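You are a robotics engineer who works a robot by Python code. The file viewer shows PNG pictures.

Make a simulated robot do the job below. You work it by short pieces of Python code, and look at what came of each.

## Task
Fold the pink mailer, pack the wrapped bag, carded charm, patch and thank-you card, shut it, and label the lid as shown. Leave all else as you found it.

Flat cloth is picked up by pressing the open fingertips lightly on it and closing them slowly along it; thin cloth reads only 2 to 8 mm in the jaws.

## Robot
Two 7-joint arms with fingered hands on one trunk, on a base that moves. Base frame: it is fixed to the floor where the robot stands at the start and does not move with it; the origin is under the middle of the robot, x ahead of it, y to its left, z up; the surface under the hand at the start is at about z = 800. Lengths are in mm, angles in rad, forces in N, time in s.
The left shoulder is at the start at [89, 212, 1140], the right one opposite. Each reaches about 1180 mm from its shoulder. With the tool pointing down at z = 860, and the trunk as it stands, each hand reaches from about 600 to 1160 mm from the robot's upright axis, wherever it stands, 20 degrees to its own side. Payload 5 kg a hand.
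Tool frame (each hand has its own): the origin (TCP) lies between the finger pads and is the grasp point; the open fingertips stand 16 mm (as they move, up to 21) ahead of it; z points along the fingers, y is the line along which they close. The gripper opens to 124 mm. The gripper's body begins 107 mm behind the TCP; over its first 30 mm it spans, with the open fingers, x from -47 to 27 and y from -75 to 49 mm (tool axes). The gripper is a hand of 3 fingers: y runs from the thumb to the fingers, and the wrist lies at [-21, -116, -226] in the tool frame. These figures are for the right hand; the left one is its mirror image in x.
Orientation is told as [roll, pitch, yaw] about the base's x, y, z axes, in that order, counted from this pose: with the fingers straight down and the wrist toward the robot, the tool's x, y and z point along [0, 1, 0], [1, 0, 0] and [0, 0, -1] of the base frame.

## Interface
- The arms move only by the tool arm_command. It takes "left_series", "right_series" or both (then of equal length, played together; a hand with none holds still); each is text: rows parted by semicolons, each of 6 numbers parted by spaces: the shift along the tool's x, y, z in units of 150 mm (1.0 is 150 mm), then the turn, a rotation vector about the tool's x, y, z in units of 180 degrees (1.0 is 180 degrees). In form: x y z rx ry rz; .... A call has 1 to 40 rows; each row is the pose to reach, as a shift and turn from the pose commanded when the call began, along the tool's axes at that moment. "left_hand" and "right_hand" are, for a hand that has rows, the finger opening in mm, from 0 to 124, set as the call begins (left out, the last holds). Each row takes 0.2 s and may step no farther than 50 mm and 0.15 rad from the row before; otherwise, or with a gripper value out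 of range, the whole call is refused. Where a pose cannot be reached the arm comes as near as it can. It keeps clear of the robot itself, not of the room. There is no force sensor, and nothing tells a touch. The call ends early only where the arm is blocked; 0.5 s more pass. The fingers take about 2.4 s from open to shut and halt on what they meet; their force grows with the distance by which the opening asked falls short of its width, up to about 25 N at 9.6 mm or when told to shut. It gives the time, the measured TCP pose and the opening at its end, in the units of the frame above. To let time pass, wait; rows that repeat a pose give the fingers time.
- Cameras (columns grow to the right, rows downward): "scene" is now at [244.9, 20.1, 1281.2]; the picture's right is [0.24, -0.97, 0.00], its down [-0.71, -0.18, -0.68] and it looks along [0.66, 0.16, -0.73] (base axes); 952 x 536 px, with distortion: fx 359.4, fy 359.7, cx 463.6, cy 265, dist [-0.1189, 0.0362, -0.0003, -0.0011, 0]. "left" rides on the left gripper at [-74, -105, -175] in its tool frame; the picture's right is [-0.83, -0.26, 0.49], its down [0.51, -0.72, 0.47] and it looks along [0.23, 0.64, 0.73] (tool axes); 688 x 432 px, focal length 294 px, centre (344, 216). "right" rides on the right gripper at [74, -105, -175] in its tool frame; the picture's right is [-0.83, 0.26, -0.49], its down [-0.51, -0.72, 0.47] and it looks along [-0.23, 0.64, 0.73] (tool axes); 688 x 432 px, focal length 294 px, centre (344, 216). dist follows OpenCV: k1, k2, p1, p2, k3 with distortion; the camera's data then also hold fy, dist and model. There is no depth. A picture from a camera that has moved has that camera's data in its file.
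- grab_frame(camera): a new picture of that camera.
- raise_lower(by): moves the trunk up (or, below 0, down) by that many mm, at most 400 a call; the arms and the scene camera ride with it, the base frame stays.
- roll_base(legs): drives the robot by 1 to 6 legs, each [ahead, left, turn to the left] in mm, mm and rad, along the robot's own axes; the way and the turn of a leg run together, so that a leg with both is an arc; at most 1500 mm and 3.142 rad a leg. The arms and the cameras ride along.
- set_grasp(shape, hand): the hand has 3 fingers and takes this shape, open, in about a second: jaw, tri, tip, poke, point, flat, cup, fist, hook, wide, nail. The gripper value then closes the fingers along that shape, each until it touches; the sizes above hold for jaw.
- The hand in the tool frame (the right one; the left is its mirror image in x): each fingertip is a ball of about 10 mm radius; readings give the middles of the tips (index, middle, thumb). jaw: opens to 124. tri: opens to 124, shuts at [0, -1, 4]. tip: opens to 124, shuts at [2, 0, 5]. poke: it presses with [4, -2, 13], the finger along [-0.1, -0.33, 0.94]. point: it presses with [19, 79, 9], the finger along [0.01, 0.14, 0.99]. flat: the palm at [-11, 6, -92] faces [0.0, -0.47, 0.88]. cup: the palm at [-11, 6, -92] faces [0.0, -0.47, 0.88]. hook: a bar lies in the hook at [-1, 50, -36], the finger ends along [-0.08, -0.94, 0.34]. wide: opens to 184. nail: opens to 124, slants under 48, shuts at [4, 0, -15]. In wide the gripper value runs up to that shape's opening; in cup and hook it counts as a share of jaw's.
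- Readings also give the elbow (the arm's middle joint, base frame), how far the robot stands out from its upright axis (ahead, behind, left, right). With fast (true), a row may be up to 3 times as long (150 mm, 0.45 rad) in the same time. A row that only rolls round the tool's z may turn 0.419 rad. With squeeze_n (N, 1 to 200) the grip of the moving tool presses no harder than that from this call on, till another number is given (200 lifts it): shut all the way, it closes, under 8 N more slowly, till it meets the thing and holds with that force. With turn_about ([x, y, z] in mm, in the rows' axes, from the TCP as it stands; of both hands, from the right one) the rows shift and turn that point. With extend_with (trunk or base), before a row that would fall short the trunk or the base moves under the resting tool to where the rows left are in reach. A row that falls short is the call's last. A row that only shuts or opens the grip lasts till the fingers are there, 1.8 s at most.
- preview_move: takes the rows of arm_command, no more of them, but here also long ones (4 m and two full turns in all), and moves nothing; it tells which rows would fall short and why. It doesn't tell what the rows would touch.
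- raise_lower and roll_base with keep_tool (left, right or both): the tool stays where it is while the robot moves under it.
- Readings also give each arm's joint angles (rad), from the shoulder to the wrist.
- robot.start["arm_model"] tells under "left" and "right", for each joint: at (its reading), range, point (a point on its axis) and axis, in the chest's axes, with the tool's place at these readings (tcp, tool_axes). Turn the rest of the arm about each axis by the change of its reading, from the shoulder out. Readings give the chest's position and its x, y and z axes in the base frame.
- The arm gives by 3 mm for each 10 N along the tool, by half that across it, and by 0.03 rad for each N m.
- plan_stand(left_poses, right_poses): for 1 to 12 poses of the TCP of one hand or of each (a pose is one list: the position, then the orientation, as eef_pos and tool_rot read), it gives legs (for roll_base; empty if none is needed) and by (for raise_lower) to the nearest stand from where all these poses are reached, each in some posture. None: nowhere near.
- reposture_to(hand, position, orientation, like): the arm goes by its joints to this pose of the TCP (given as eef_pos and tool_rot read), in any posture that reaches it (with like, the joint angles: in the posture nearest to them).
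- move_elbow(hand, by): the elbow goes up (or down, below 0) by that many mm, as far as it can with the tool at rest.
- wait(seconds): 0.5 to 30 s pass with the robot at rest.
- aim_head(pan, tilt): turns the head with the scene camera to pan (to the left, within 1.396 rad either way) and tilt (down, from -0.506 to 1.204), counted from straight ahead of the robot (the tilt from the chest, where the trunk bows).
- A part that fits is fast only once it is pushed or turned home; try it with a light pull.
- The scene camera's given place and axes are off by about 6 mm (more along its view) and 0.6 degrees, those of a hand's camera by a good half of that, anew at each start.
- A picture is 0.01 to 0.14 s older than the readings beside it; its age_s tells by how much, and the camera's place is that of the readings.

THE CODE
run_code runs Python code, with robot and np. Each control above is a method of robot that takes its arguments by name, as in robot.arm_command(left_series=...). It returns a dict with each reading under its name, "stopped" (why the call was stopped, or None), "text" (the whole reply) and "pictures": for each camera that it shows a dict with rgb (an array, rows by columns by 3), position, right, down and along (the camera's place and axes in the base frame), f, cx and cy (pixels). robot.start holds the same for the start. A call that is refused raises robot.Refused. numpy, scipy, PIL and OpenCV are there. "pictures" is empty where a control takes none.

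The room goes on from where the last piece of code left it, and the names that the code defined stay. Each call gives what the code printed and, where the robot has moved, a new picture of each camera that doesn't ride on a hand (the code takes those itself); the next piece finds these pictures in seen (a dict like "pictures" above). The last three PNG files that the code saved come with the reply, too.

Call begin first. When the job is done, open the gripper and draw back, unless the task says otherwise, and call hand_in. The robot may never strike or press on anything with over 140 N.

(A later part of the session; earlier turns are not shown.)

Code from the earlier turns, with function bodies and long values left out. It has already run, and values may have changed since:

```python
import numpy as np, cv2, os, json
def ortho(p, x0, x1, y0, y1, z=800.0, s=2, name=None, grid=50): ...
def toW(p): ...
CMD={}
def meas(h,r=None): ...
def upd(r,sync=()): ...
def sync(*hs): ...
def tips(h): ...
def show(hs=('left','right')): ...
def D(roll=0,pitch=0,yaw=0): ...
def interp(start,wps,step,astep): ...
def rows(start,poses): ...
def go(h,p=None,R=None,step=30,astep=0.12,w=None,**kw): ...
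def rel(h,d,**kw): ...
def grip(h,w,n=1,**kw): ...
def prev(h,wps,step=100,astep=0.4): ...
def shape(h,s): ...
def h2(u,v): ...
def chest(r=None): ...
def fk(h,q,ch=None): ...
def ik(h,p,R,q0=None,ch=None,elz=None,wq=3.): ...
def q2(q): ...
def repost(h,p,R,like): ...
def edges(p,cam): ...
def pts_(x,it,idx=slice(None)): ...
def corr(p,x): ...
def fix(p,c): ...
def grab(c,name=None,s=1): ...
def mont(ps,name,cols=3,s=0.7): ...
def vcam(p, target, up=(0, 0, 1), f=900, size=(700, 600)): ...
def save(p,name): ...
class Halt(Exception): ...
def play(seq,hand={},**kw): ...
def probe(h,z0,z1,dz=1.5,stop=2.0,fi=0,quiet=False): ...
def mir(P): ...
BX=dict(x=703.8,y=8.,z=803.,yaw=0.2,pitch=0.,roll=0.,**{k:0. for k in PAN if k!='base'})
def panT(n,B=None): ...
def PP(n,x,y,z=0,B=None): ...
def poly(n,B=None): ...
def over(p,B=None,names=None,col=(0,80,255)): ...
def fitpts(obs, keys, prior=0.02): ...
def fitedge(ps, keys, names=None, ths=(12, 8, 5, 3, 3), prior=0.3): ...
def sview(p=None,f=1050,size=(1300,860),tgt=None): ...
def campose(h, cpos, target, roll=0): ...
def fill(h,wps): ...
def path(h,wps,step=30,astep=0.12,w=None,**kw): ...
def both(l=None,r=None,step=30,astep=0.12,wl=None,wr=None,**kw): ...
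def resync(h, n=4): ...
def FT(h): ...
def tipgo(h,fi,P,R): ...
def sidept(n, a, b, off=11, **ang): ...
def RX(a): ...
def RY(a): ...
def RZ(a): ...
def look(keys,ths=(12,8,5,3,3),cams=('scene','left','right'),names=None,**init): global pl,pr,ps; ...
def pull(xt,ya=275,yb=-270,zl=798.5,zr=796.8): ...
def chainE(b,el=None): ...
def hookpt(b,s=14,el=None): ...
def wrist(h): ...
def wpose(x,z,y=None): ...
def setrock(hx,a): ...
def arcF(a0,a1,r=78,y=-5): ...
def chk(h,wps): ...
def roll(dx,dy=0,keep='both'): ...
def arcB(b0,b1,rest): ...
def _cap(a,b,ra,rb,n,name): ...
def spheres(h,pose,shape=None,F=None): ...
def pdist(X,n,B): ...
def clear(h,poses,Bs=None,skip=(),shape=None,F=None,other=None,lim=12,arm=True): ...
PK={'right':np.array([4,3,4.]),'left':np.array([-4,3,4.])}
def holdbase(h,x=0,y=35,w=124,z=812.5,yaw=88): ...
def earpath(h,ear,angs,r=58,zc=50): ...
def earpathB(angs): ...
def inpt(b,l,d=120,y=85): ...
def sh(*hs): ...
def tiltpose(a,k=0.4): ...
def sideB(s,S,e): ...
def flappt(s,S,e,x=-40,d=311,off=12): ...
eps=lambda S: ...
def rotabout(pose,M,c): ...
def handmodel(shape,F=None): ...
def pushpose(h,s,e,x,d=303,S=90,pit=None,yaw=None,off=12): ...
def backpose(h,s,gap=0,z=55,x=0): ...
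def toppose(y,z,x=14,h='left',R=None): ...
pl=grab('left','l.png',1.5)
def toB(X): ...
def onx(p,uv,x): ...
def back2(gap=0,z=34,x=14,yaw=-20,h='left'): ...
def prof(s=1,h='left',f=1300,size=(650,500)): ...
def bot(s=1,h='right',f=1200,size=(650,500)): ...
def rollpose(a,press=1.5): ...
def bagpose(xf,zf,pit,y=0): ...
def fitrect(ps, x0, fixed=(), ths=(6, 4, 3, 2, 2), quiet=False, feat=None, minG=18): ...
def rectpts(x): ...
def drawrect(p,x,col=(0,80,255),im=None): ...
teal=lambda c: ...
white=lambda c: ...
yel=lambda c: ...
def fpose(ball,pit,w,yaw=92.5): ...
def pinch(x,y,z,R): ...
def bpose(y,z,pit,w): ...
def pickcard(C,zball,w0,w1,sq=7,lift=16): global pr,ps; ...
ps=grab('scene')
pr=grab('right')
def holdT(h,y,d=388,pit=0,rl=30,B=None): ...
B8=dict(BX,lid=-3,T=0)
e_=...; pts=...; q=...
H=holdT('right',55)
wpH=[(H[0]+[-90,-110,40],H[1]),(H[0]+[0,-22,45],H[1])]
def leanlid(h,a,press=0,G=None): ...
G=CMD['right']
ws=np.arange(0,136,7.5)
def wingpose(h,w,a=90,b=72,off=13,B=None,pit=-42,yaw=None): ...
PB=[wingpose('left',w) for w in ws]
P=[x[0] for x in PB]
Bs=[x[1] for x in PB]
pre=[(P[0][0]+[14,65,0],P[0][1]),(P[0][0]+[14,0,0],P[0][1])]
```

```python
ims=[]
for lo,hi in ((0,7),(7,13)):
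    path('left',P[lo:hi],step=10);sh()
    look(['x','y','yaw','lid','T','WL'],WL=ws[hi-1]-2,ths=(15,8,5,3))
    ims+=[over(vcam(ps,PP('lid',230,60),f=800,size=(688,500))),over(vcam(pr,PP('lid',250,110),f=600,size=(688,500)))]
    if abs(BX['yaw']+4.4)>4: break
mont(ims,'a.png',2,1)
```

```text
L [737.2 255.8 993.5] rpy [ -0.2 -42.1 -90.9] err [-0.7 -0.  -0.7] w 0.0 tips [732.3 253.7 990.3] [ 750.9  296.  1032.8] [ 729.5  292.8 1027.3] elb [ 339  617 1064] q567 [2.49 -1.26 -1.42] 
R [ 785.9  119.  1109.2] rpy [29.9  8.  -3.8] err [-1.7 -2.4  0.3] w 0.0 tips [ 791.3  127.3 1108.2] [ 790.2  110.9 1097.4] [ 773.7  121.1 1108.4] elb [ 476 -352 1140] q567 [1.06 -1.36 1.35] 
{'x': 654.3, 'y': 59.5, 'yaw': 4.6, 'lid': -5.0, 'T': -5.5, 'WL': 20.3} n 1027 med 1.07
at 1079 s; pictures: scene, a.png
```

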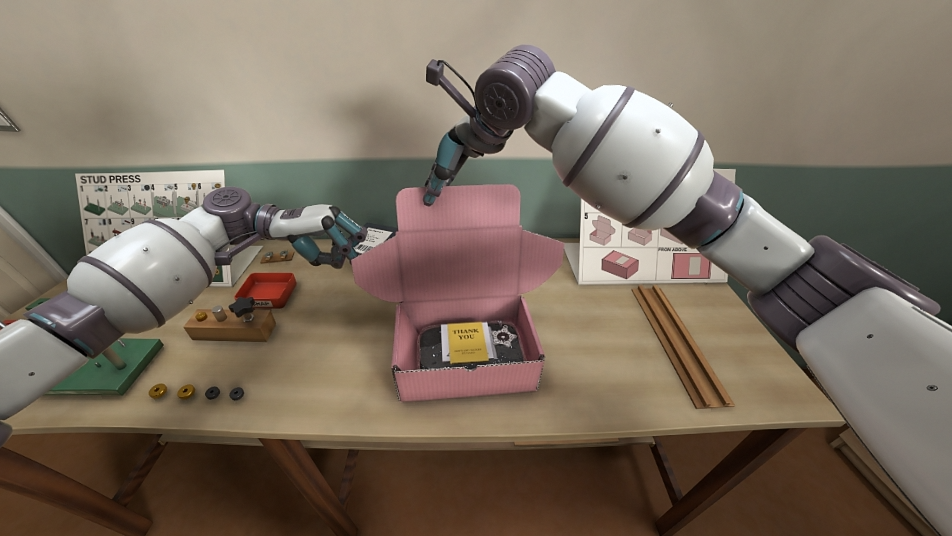

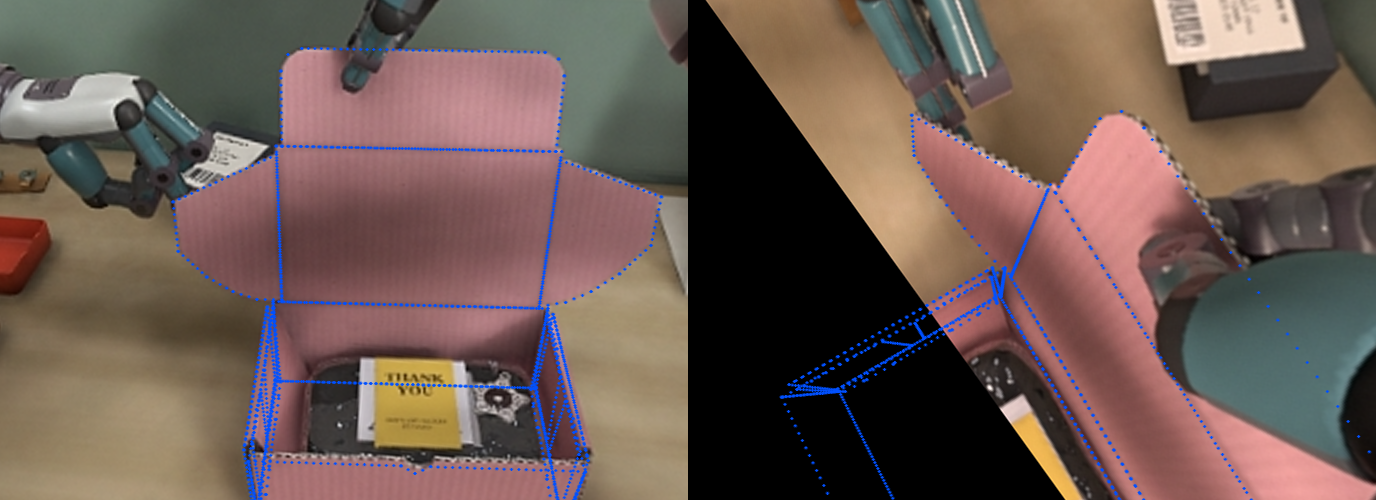

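```python
path('left',[(CMD['left'][0]+[35,5,0],None),(CMD['left'][0]+[45,70,0],None)],step=10)
grip('right',40,2)
look(['x','y','yaw','B','lid','T','WL'],WL=10,ths=(15,8,5,3))
H=holdT('right',72,d=386,pit=3)
go('right',*H,step=8);resync('right',3);go('right',*H);print([np.round((t-panT('T')[1])@panT('T')[0],1) for t in tips('right')])
grip('right',0,2,squeeze_n=25);sh('right')
look(['x','y','yaw','B','lid','T'],ths=(8,5,3))
def heldT(h,grip_,lid,T,pit,rl=30):
    B=dict(BX,lid=lid,T=T);s=1 if h=='right' else -1
    R=RZ(B['yaw'])@RY(pit)@D(s*rl,0,0)
    return (PP('T',grip_[0],grip_[1],grip_[2],B)-R@np.array([0,0,4.5]),R)
def gripT(h):
    R,t=panT('T');return (CMD[h][0]+CMD[h][1]@np.array([0,0,4.5])-t)@R
gT=gripT('right');print(gT)
l0,T0=BX['lid'],BX['T']
wp=[heldT('right',gT,l0+(-7-l0)*k,T0+(30-T0)*k,3-18*k) for k in np.linspace(.15,1,7)]
chk('right',wp[-1:]);path('right',wp,step=8);sh('right')
look(['x','y','yaw','B','lid','T','WL'],lid=-7,T=30,ths=(15,8,5,3))
mont([over(vcam(ps,PP('lid',230,60),f=800,size=(688,500))),over(vcam(pl,PP('lid',300,60),f=500,size=(688,500)))],'a.png',2,1)
```

```text
{'x': 659.5, 'y': 65.8, 'yaw': 2.4, 'B': 89.3, 'lid': -7.0, 'T': -1.8, 'WL': 0.3} n 1255 med 1.15
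[array([393.6,  79.2, -28.8]), array([381.2,  58.8, -29.1]), array([383.2,  70.5,  31.2])]
R [ 765.4  140.1 1112.6] rpy [30.4  2.9  2.6] err [-0.2  0.1  0.1] w 0.3 tips [ 771.   150.4 1112.3] [ 770.6  129.7 1099.8] [ 753.3  141.  1110.9] elb [ 469 -354 1129] q567 [1.03 -1.30 1.28] 
{'x': 658.7, 'y': 65.9, 'yaw': 2.3, 'B': 86.3, 'lid': -1.1, 'T': -3.4} n 1143 med 1.01
[385.8  72.1  -4.5]
R [ 751.1  139.4 1112.9] rpy [ 30.  -15.1   2.5] err [-0.4 -0.1  3.2] w 0.3 tips [ 755.8  152.5 1116.3] [ 758.1  129.6 1103. ] [ 739.9  142.1 1108.1] elb [ 448 -386 1108] q567 [0.69 -1.17 1.37] 
{'x': 665.6, 'y': 65.2, 'yaw': 3.1, 'B': 86.2, 'lid': 2.6, 'T': 3.1, 'WL': 2.6} n 948 med 0.8
at 1090 s; pictures: scene, a.png
```

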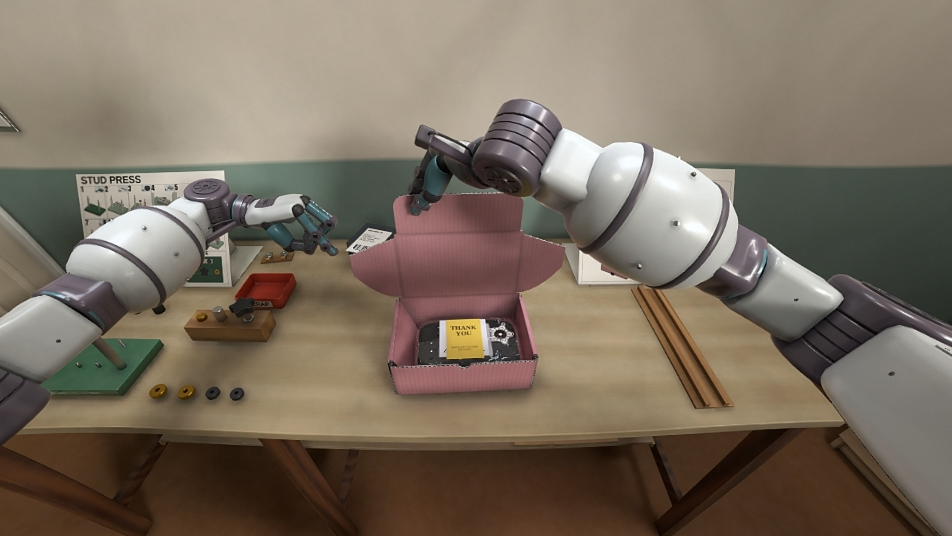

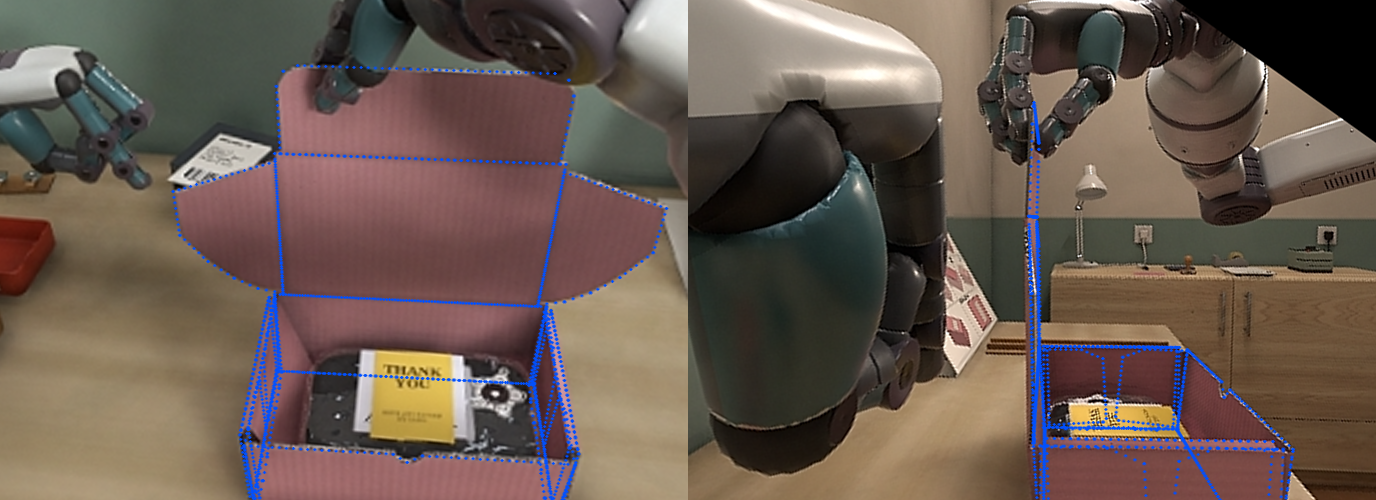

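```python
G=CMD['right'];gp=G[0]+G[1]@[0,0,4.5]
def hp(dx,dz,pit):
    R=RZ(BX['yaw'])@RY(pit)@D(30,0,0);return (gp+RZ(BX['yaw'])@[dx,0,dz]-R@np.array([0,0,4.5]),R)
for a in ((4,-2,-22),(8,-5,-28),(10,-8,-30)):
    go('right',*hp(*a),step=4);sh('right')
look(['x','y','yaw','B','lid','T','WL'],lid=-5,T=20,ths=(20,12,8,5,3))
mont([over(vcam(ps,PP('lid',230,60),f=800,size=(688,500))),over(vcam(pl,PP('lid',300,60),f=500,size=(688,500)))],'a.png',2,1)
```

```text
R [ 753.8  139.4 1111.2] rpy [ 30.  -22.2   3.2] err [-1.4 -0.2  3.7] w 0.3 tips [ 755.   157.5 1116.9] [ 763.6  126.9 1101.3] [ 742.1  144.4 1106.2] elb [ 436 -392 1091] q567 [0.55 -1.09 1.37] 
R [ 755.9  143.7 1111.2] rpy [ 30.1 -28.5   3.3] err [-2.9  3.8  6.9] w 0.3 tips [ 762.   153.7 1113.7] [ 769.   131.3 1101.4] [ 747.4  145.7 1104.7] elb [ 427 -391 1076] q567 [0.41 -1.03 1.40] 
R [ 757.   142.3 1109.8] rpy [ 30.4 -30.    3.3] err [-3.7  2.3  8.5] w 0.3 tips [ 761.7  153.6 1113.1] [ 769.5  131.3 1101. ] [ 748.7  144.3 1103.1] elb [ 426 -395 1071] q567 [0.37 -1.01 1.40] 
{'x': 693.4, 'y': 57.9, 'yaw': 11.7, 'B': 106.5, 'lid': -44.1, 'T': 105.9, 'WL': -5.8} n 527 med 1.23
at 1092 s; pictures: scene, a.png
```

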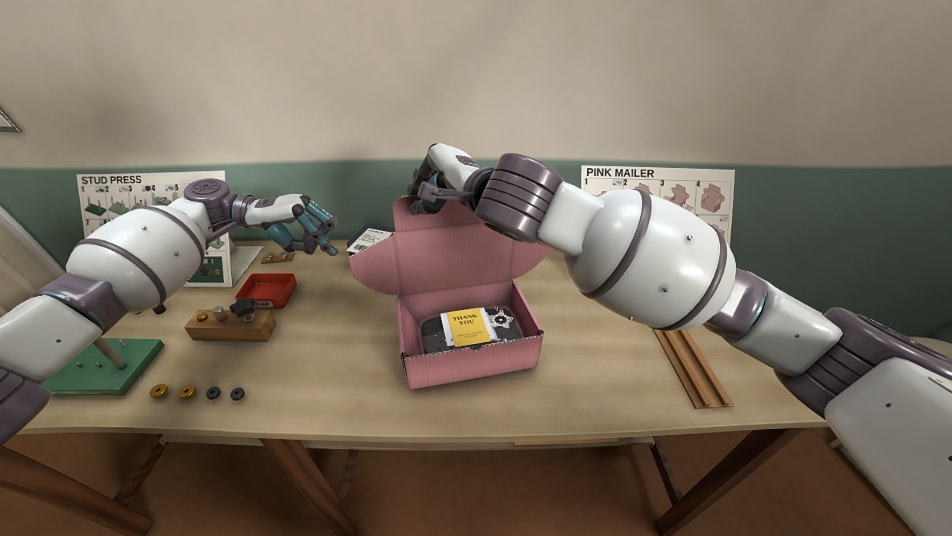

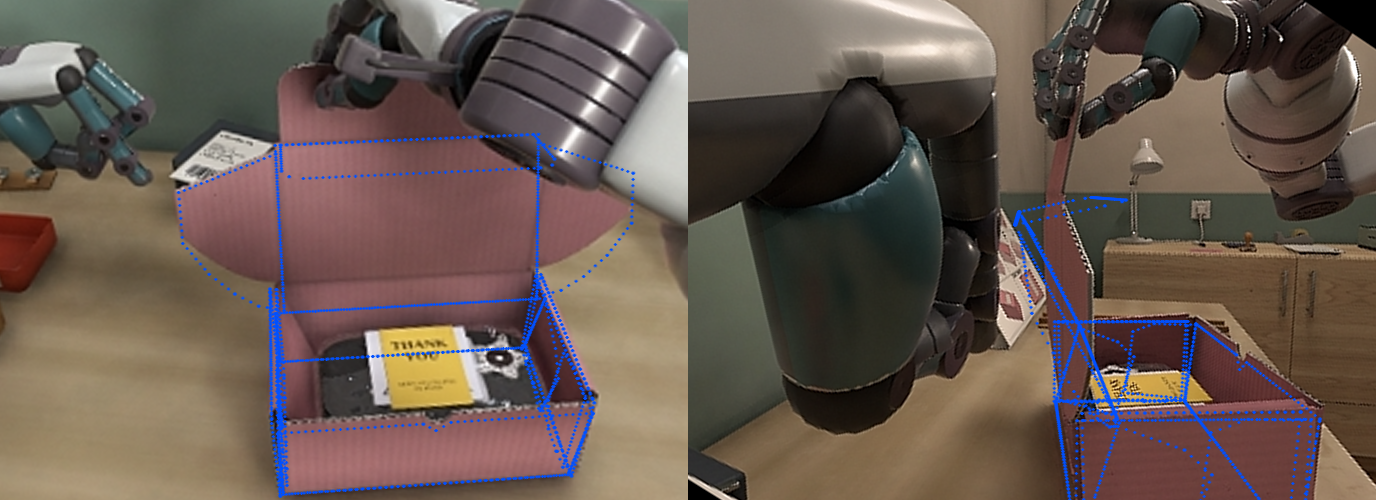

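```python
path('right',[hp(4,-2,-20),hp(2,1,-8),hp(2,2,0)],step=5);sh('right')
grip('right',50,2);rel('right',[0,0,45],step=12)
path('right',[(CMD['right'][0]+[-110,-130,-30],D(10,-15,20))],step=25)
BX.update(B=86,lid=2,T=3,WL=0)
ps=grab('scene');save(sview(ps,f=950,tgt=PP('base',0,0,130)),'s.png')
look(['x','y','yaw'],x=670,y=62,yaw=6,ths=(25,15,8,5));look(['x','y','yaw','F','B','lid','T','WL','WR'],ths=(12,8,5,3))
save(over(sview(ps,f=950,tgt=PP('base',0,0,130))),'s.png')
```

```text
R [ 753.9  140.9 1112.8] rpy [30.1 -0.7 11.9] err [-1.  1.  1.] w 0.3 tips [ 755.9  153.1 1113.6] [ 760.7  130.2 1100.3] [ 742.2  140.3 1111.1] elb [ 461 -382 1156] q567 [1.15 -1.14 1.14] 
{'x': 686.1, 'y': 57.3, 'yaw': 11.5} n 859 med 1.41
{'x': 686.5, 'y': 57.4, 'yaw': 11.8, 'F': 84.1, 'B': 88.7, 'lid': -3.3, 'T': 3.0, 'WL': -2.2, 'WR': 9.2} n 842 med 0.89
at 1099 s; pictures: scene, s.png
```

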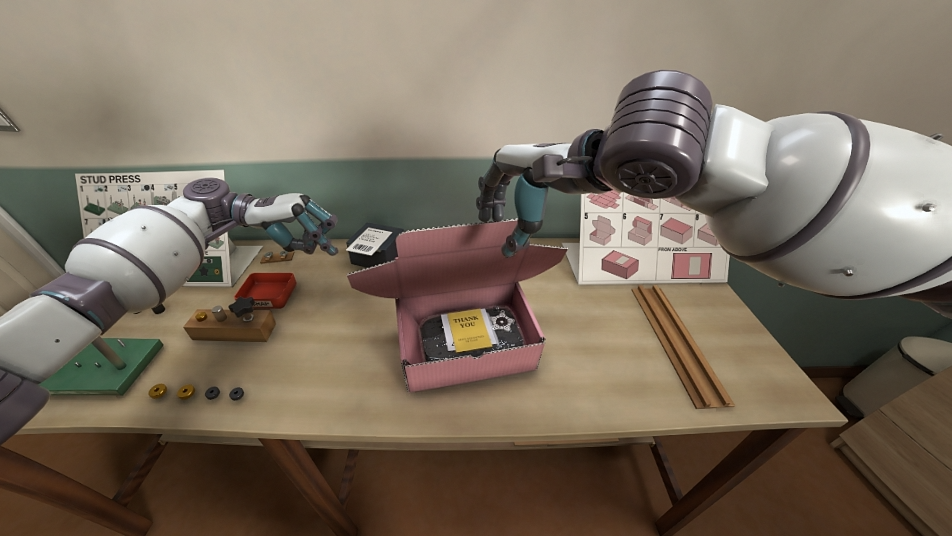

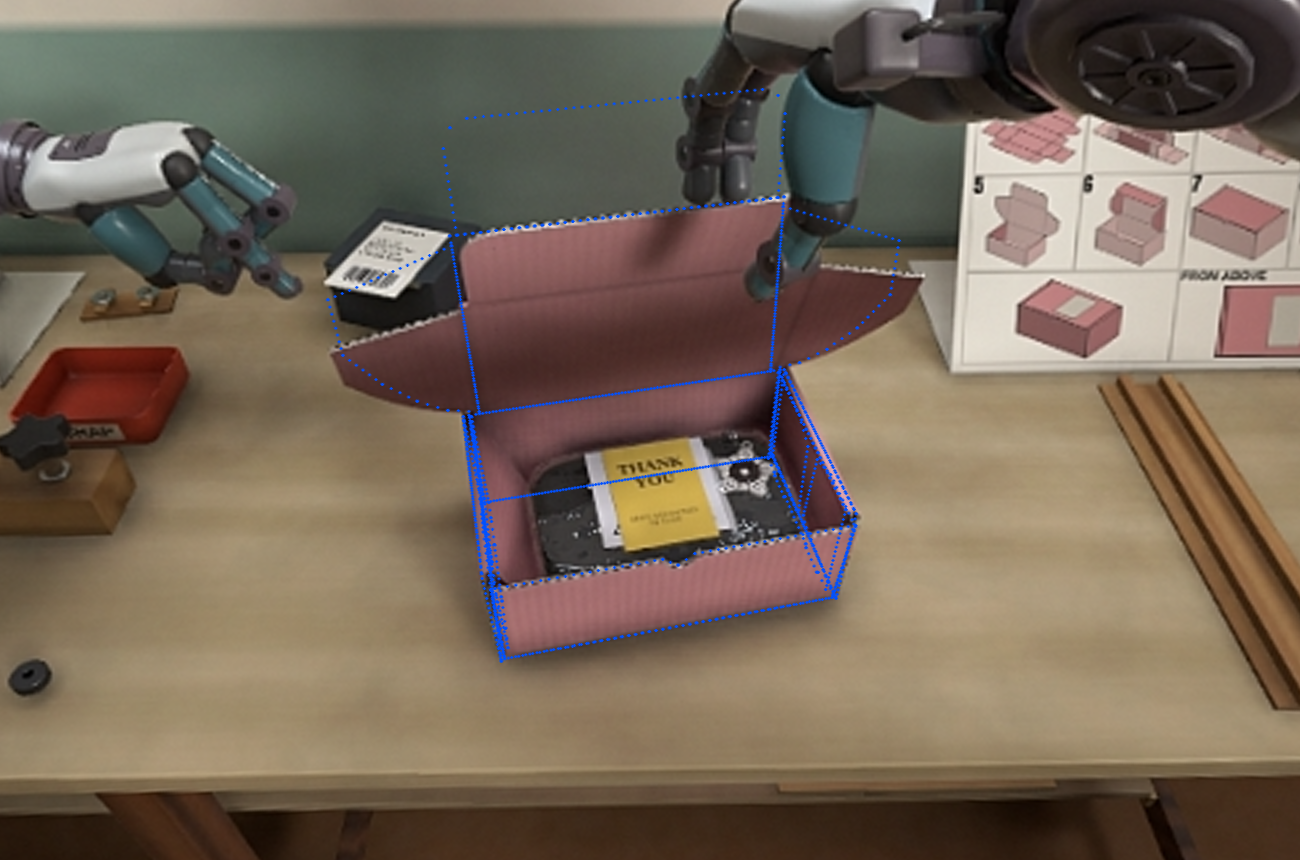

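```python
sh('right');p0=CMD['right'][0].copy()
path('right',[(p0+[40,8,12],None),(p0+[75,15,35],None),(p0+[75,15,70],None)],step=10)
path('right',[(p0+[-60,-120,70],None),([580,-200,1100],D(0,-20,30))],step=28);sh()
look(['x','y','yaw'],ths=(12,8,5),names=['base','F','SL','SR']);look(['B','lid','T'],lid=8,T=3,B=87,WR=0,WL=0,ths=(30,20,12,8,5,3));look(['x','y','yaw','F','B','lid','T','WL','WR'],ths=(8,5,3))
save(over(sview(ps,f=950,tgt=PP('base',0,0,130))),'s.png')
```

```text
R [ 642.9   10.6 1124.7] rpy [ 10.1 -15.2  20.2] err [-2.   0.6 -2.1] w 49.7 tips [ 671.5   30.3 1130.3] [ 681.4    8.3 1126. ] [ 611.4    0.  1111.3] elb [ 365 -506 1185] q567 [0.96 -1.19 1.04] 
L [782.5 326.7 993.4] rpy [ -0.1 -42.1 -91.1] err [-0.4  0.9 -0.8] w 0.0 tips [777.3 322.8 991.4] [ 796.2  366.8 1032.8] [ 774.9  363.7 1027.2] elb [ 365  596 1077] q567 [2.50 -1.45 -1.50] 
R [ 579.9 -200.5 1096.6] rpy [  0.1 -20.2  30.1] err [-0.1 -0.5 -3.4] w 50.0 tips [ 605.  -176.8 1103.7] [ 616.5 -197.8 1104.1] [ 552.3 -216.2 1080.2] elb [ 115 -623 1231] q567 [1.19 -0.73 0.52] 
{'x': 688.6, 'y': 55.2, 'yaw': 11.7} n 541 med 0.69
{'B': 89.9, 'lid': 1.9, 'T': 2.3} n 1276 med 0.83
{'x': 688.0, 'y': 56.6, 'yaw': 11.9, 'F': 85.9, 'B': 88.2, 'lid': 3.8, 'T': 3.2, 'WL': 0.8, 'WR': 2.2} n 1421 med 0.86
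at 1105 s; pictures: scene, s.png
```

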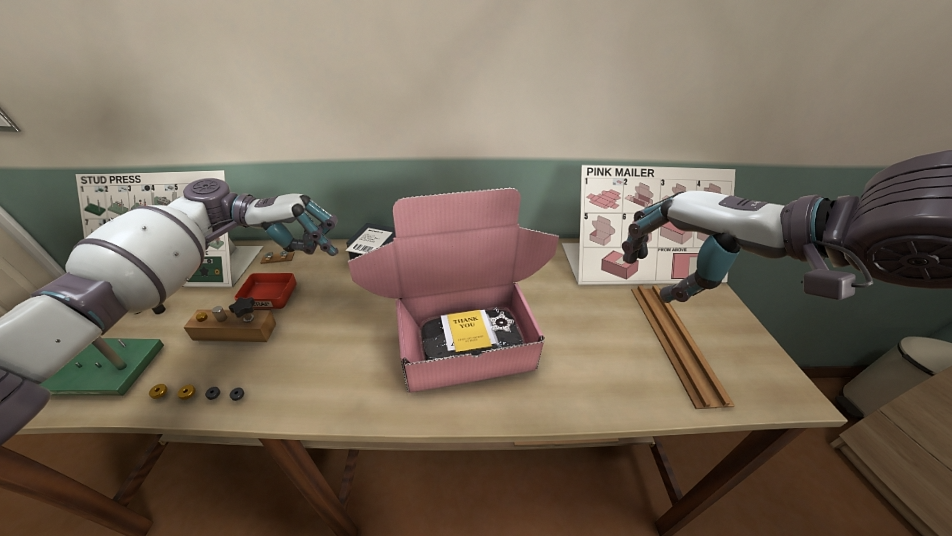

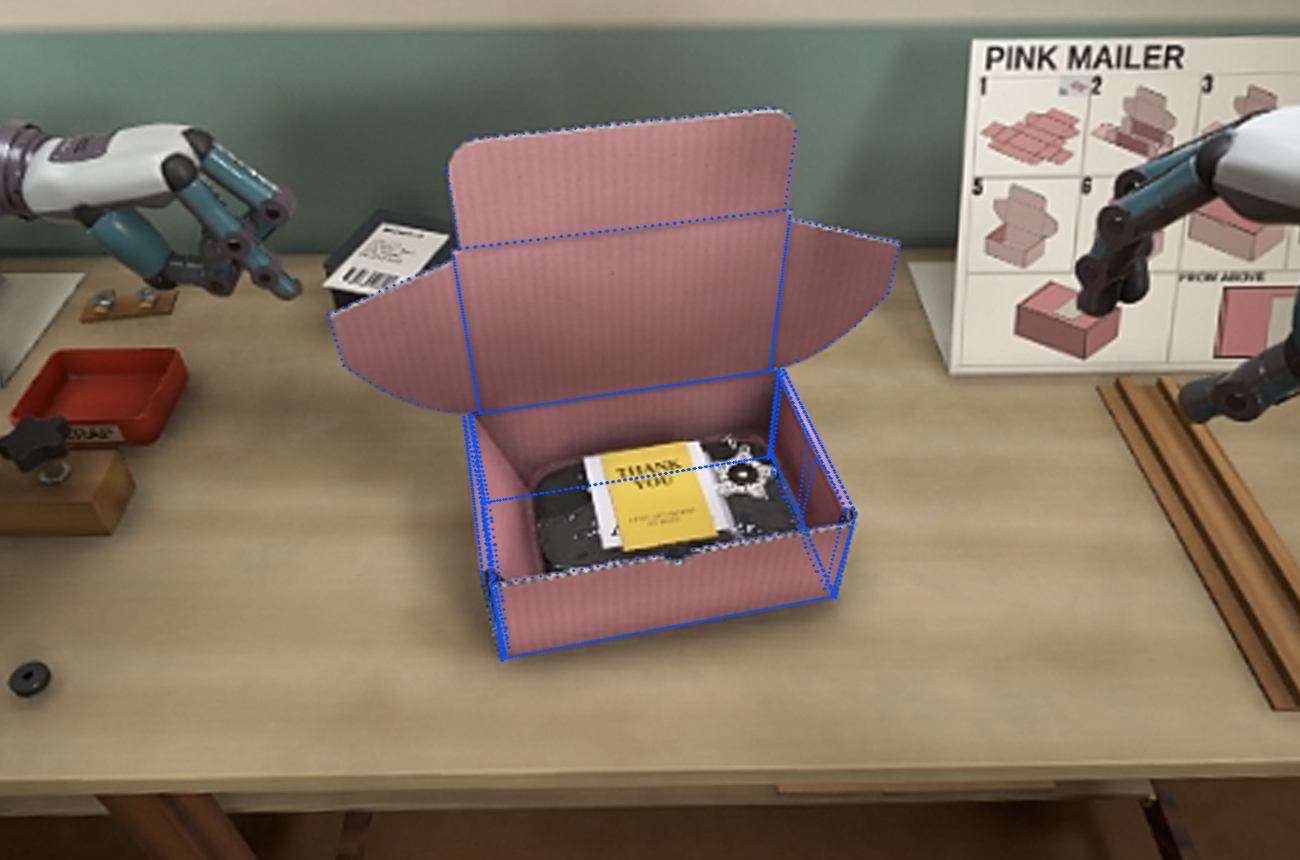

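```python
Rv=D(0,-10,BX['yaw']+5)
pv=PP('base',-70,-20,190);wp=[([560,-100,1040],Rv),(pv,Rv)]
clear('right',interp(CMD['right'],wp,25,.2),lim=20);chk('right',wp);path('right',wp,step=28,w=10)
pr=grab('right');ps=grab('scene');pl=grab('left')
mont([vcam(pr,PP('base',0,100,50),f=700,size=(688,560)),vcam(ps,PP('base',0,100,60),f=2200,size=(688,560)),vcam(pr,PP('base',0,-90,50),f=700,size=(688,560)),pl],'a.png',2,1)
```

```text
right clear: ok of 11
at 1108 s; pictures: scene, a.png
```

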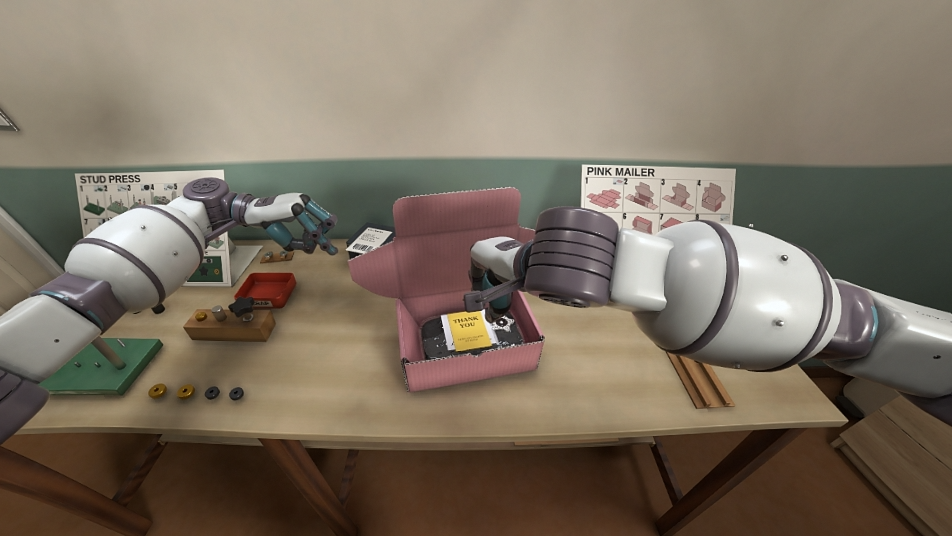

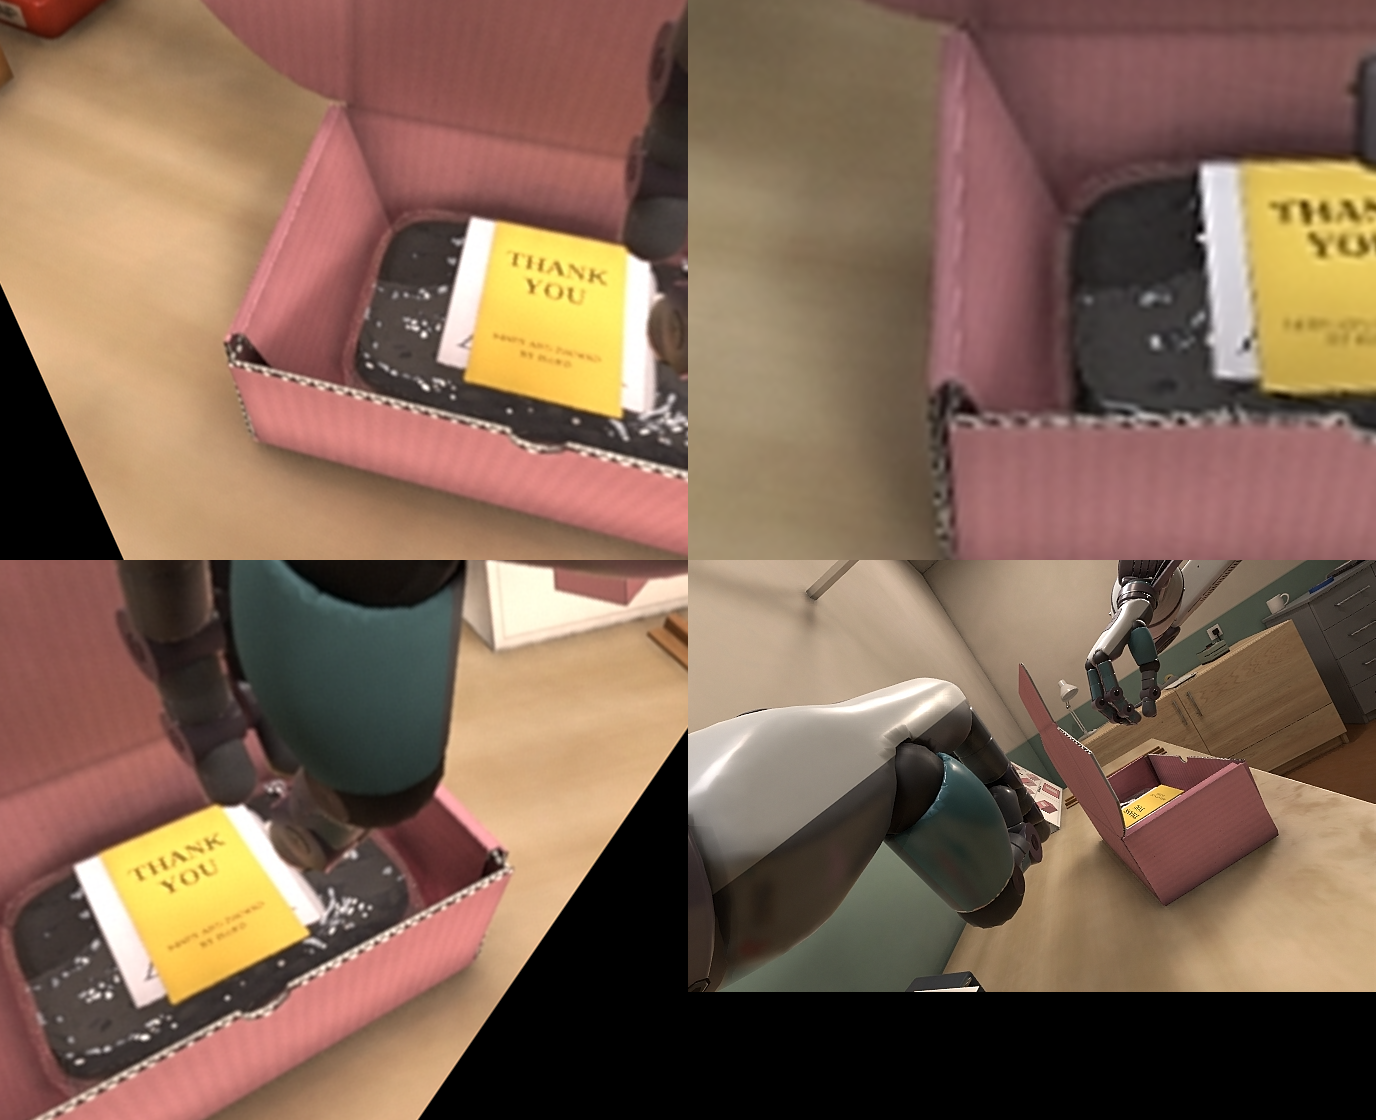

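```python
def orthoB(p,z,x0=-100,x1=100,y0=-145,y1=145,s=2.4,grid=20):
    R,t=panT('base');q=dict(p)
    for k in ('right','down','along'): q[k]=R.T@p[k]
    q['position']=R.T@(p['position']-t)
    return ortho(q,x0,x1,y0,y1,z=z,s=s,grid=grid)
fitedge([ps,pr,pl],['x','y','yaw','F','B','lid'],ths=(8,5,3))
BX.update(tL=66,IL=90);fitedge([ps,pr],['IL'],names=['IL'],ths=(12,8,5,3))
mont([orthoB(pr,27),orthoB(ps,27),over(vcam(pr,PP('base',0,100,50),f=700,size=(696,480))),orthoB(ps,100)],'a.png',2,1)
```

```text
{'x': 686.9, 'y': 56.6, 'yaw': 11.9, 'F': 84.6, 'B': 87.6, 'lid': 4.4} n 1232 med 0.8
{'IL': 92.8} n 77 med 1.35
at 1108 s; pictures: a.png
```

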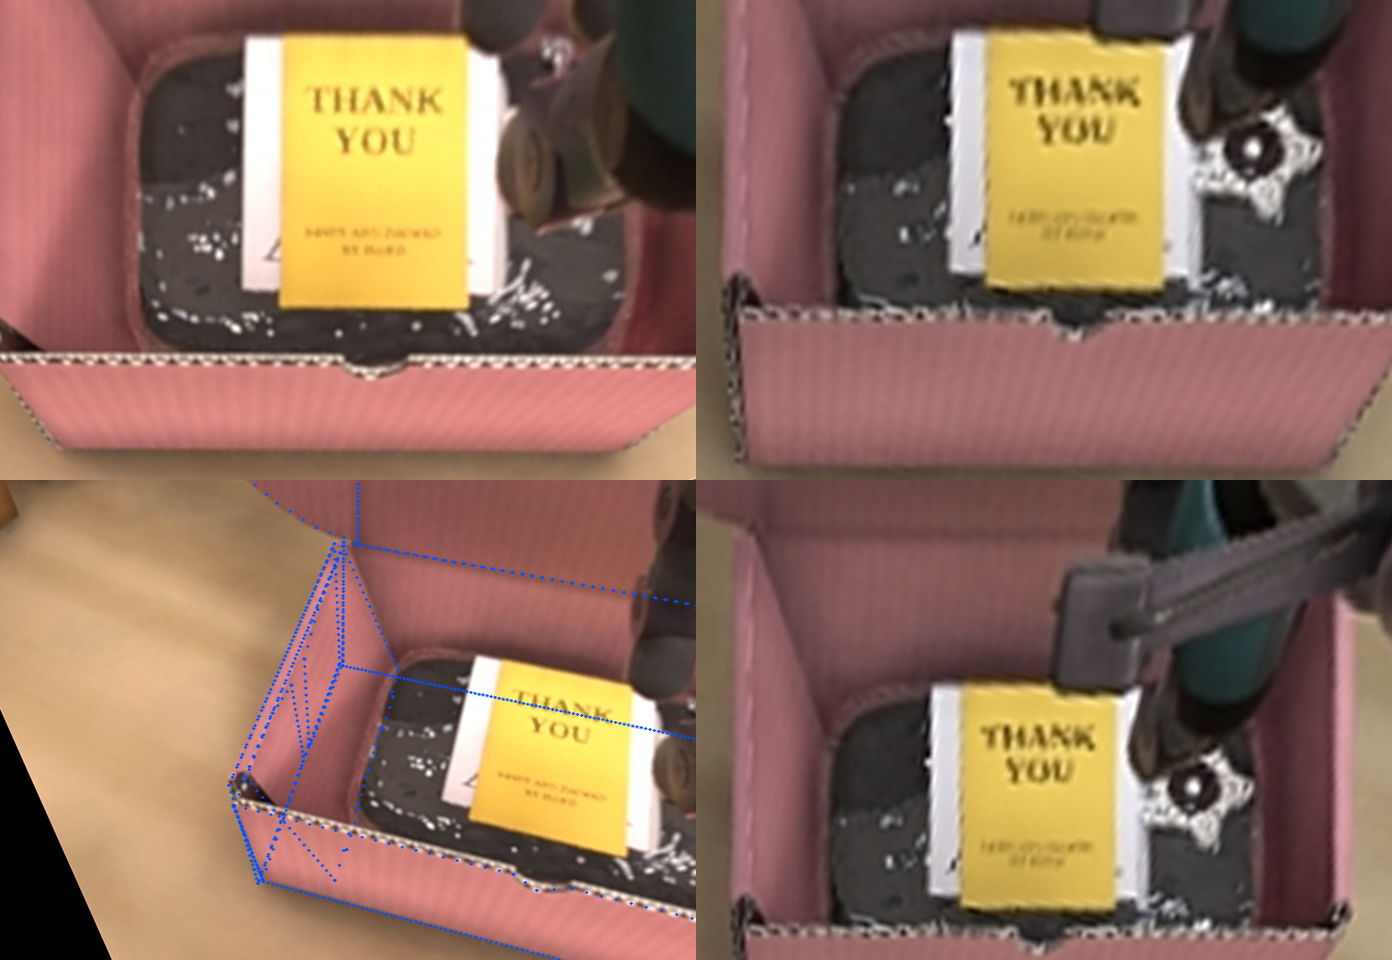

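```python
def safe(h,wps,lim=15,step=25,skip=(),other=True,need=3,**kw):
    # clearance check first; refuses to move if the rough model shows contact
    import io,contextlib
    wps=fill(h,wps);o='left' if h=='right' else 'right'
    b=io.StringIO()
    with contextlib.redirect_stdout(b): clear(h,interp(CMD[h],wps,12,.15),skip=skip,other=CMD[o] if other else None,lim=lim)
    t=b.getvalue();print(t,end='')
    import re
    m=re.findall(r' (-?\d+)@',t)
    if m and min(map(int,m))<need: raise Halt('clearance')
    chk(h,wps);path(h,wps,step=step,**kw)
safe('right',[(PP('base',-40,-60,190),D(0,-12,BX['yaw']+35))])
Rl=D(0,0,-90+BX['yaw'])
safe('left',[([760,400,1000],None),([620,330,1000],D(0,-20,-75)),(PP('base',-10,135,190),Rl)])
shape('left','jaw');grip('left',50,1);resync('left',3);resync('right',2)
safe('left',[(PP('base',-8,118,150),Rl),(PP('base',-8,118,72),Rl)],step=12,need=1);sh()
look(None)
mont([vcam(pr,PP('base',0,110,60),f=800,size=(688,560)),vcam(ps,PP('base',0,110,60),f=2000,size=(688,560))],'a.png',2,1)
```

```text
right clear: ok of 5
left clear: ok of 34
left clear: i0/IL 13@10, t0/SL 13@8, m0/IL 13@10, t0/tL 14@7 of 11
L [654.7 169.2 871.8] rpy [ -0.3  -0.4 -78. ] err [ 0.  -1.2 -2.5] w 50.8 tips [654.2 134.  867.7] [675.9 137.8 866.9] [646.9 204.6 869. ] elb [ 355  620 1098] q567 [1.58 -1.02 -0.53] 
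R [659.3  -8.6 992.2] rpy [ -0.2 -12.   46.9] err [0.  0.1 0.1] w 10.8 tips [664.2   8.1 989.7] [681.7  -9.5 990.6] [648.9 -19.5 985.8] elb [ 341 -521 1148] q567 [1.11 -0.86 0.40]
at 1121 s; pictures: scene, a.png
```

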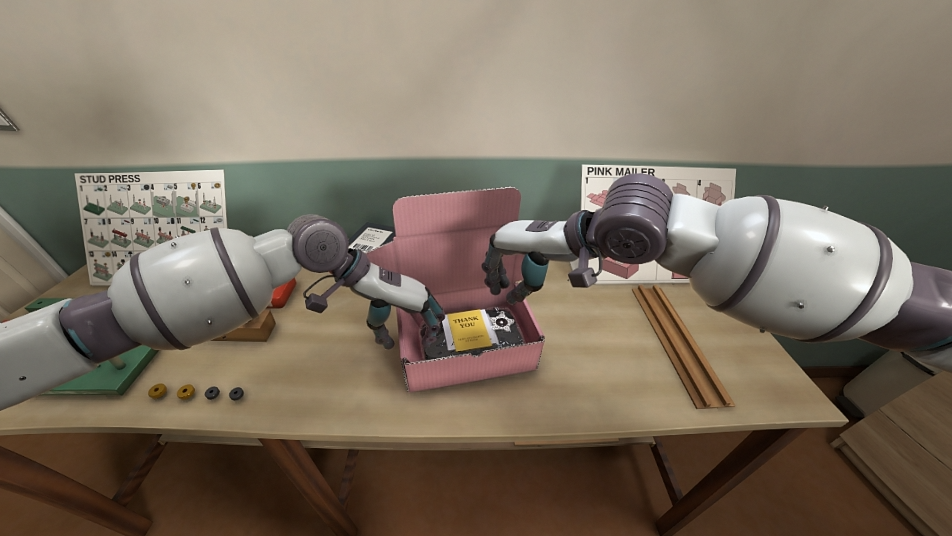

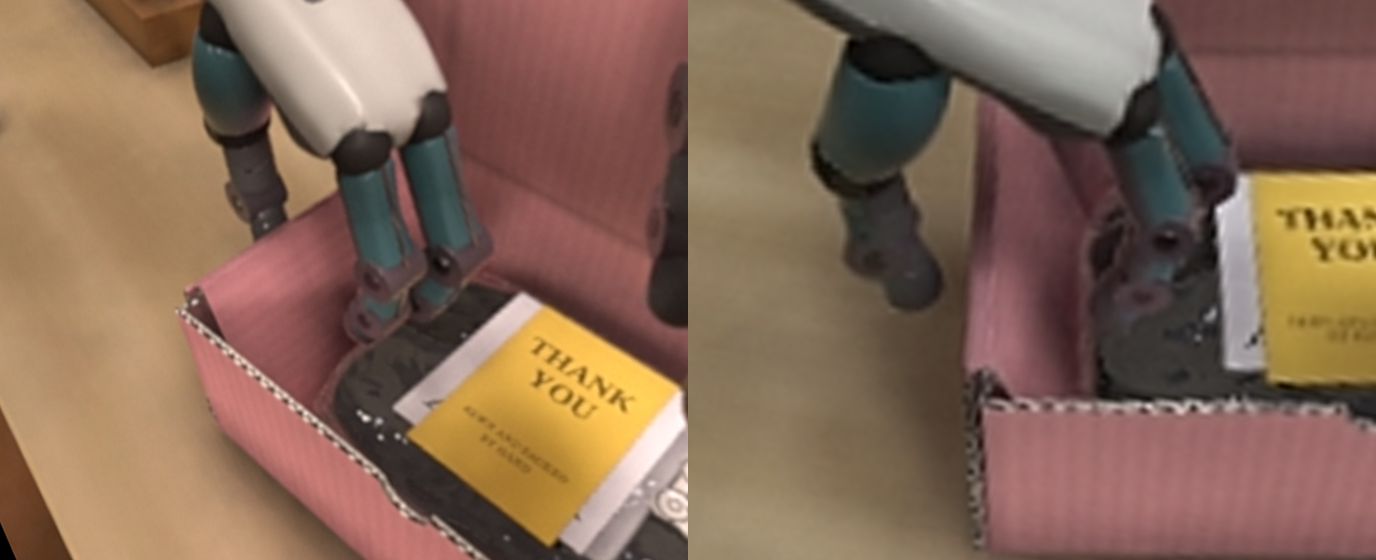

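```python
resync('left',2)
go('left',PP('base',-8,119,64),Rl,step=4,w=26);sh('left')
go('left',PP('base',-8,123,56),Rl,step=3,w=14);sh('left')
go('left',PP('base',-8,124.5,52),Rl,step=3);grip('left',0,3,squeeze_n=25);sh('left');print([toB(t) for t in tips('left')])
look(None)
ims=[vcam(pr,PP('base',-20,110,50),f=900,size=(688,500)),vcam(ps,PP('base',0,110,60),f=2000,size=(688,500))]
mont(ims,'a.png',2,1)
```

```text
L [655.4 171.7 867.6] rpy [  0.2   0.1 -78.4] err [0.9 0.4 1.3] w 36.7 tips [652.9 143.8 863.5] [674.9 149.1 863. ] [650.2 198.7 864.6] elb [ 356  617 1094] q567 [1.58 -1.02 -0.55] 
L [653.7 174.1 861.1] rpy [  0.1   0.1 -78.4] err [ 0.  -1.2  2.8] w 15.1 tips [648.  158.1 857.2] [671.9 163.5 857. ] [649.5 185.  859.2] elb [ 353  618 1091] q567 [1.58 -1.01 -0.56] 
L [653.6 175.4 857.1] rpy [  0.2   0.1 -78.4] err [ 0.2 -1.4  2.8] w 9.8 tips [648.  161.2 852.7] [670.1 166.3 852.8] [650.6 187.  855.4] elb [ 351  619 1092] q567 [1.58 -1.01 -0.56] 
[array([-16.4, 110.4,  50.4]), array([  6.3, 110.8,  50.5]), array([ -8.6, 135.1,  53.1])]
at 1126 s; pictures: scene, a.png
```

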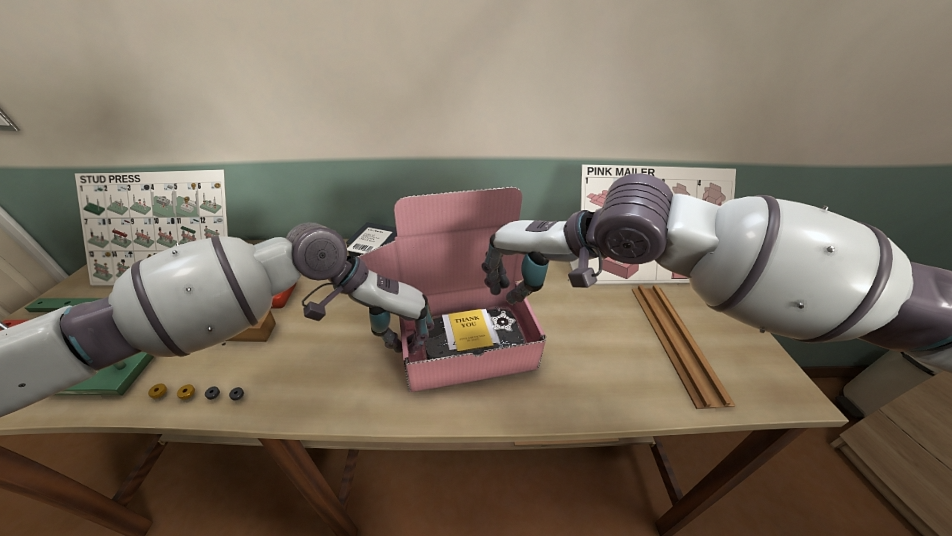

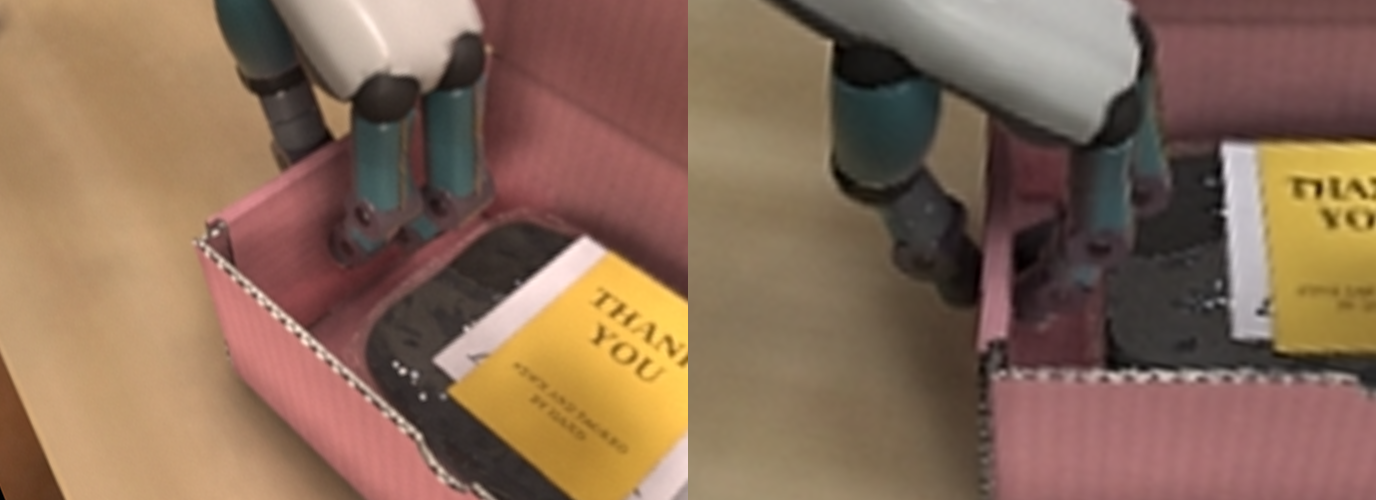

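```python
rel('left',[0,0,3.5],step=2);grip('left',0,2);sh('left');print([toB(t) for t in tips('left')])
Rv=D(0,5,BX['yaw']+15);camB=PP('base',-105,45,290);pv=camB-Rv@np.array([74,-105,-175.]);print(toB(pv))
safe('right',[(pv,Rv)],need=2)
look(None)
mont([vcam(pr,PP('base',-35,120,10),f=1600,size=(688,500)),vcam(pr,PP('base',-70,122,95),f=1600,size=(688,500)),pr],'a.png',2,1)
```

```text
L [655.  175.2 861.9] rpy [  0.2   0.1 -78.6] err [ 1.6 -1.6  4.1] w 9.7 tips [649.4 161.  857.5] [671.5 166.1 857.6] [652.  186.8 860.2] elb [ 354  619 1097] q567 [1.59 -1.00 -0.56] 
[array([-15.2, 109.9,  55.2]), array([  7.5, 110.3,  55.3]), array([ -7.3, 134.6,  57.9])]
[  0.5  -3.4 106.5]
right clear: m2/lid 13@8, palm/lid 15@8 of 9
at 1129 s; pictures: scene, a.png
```

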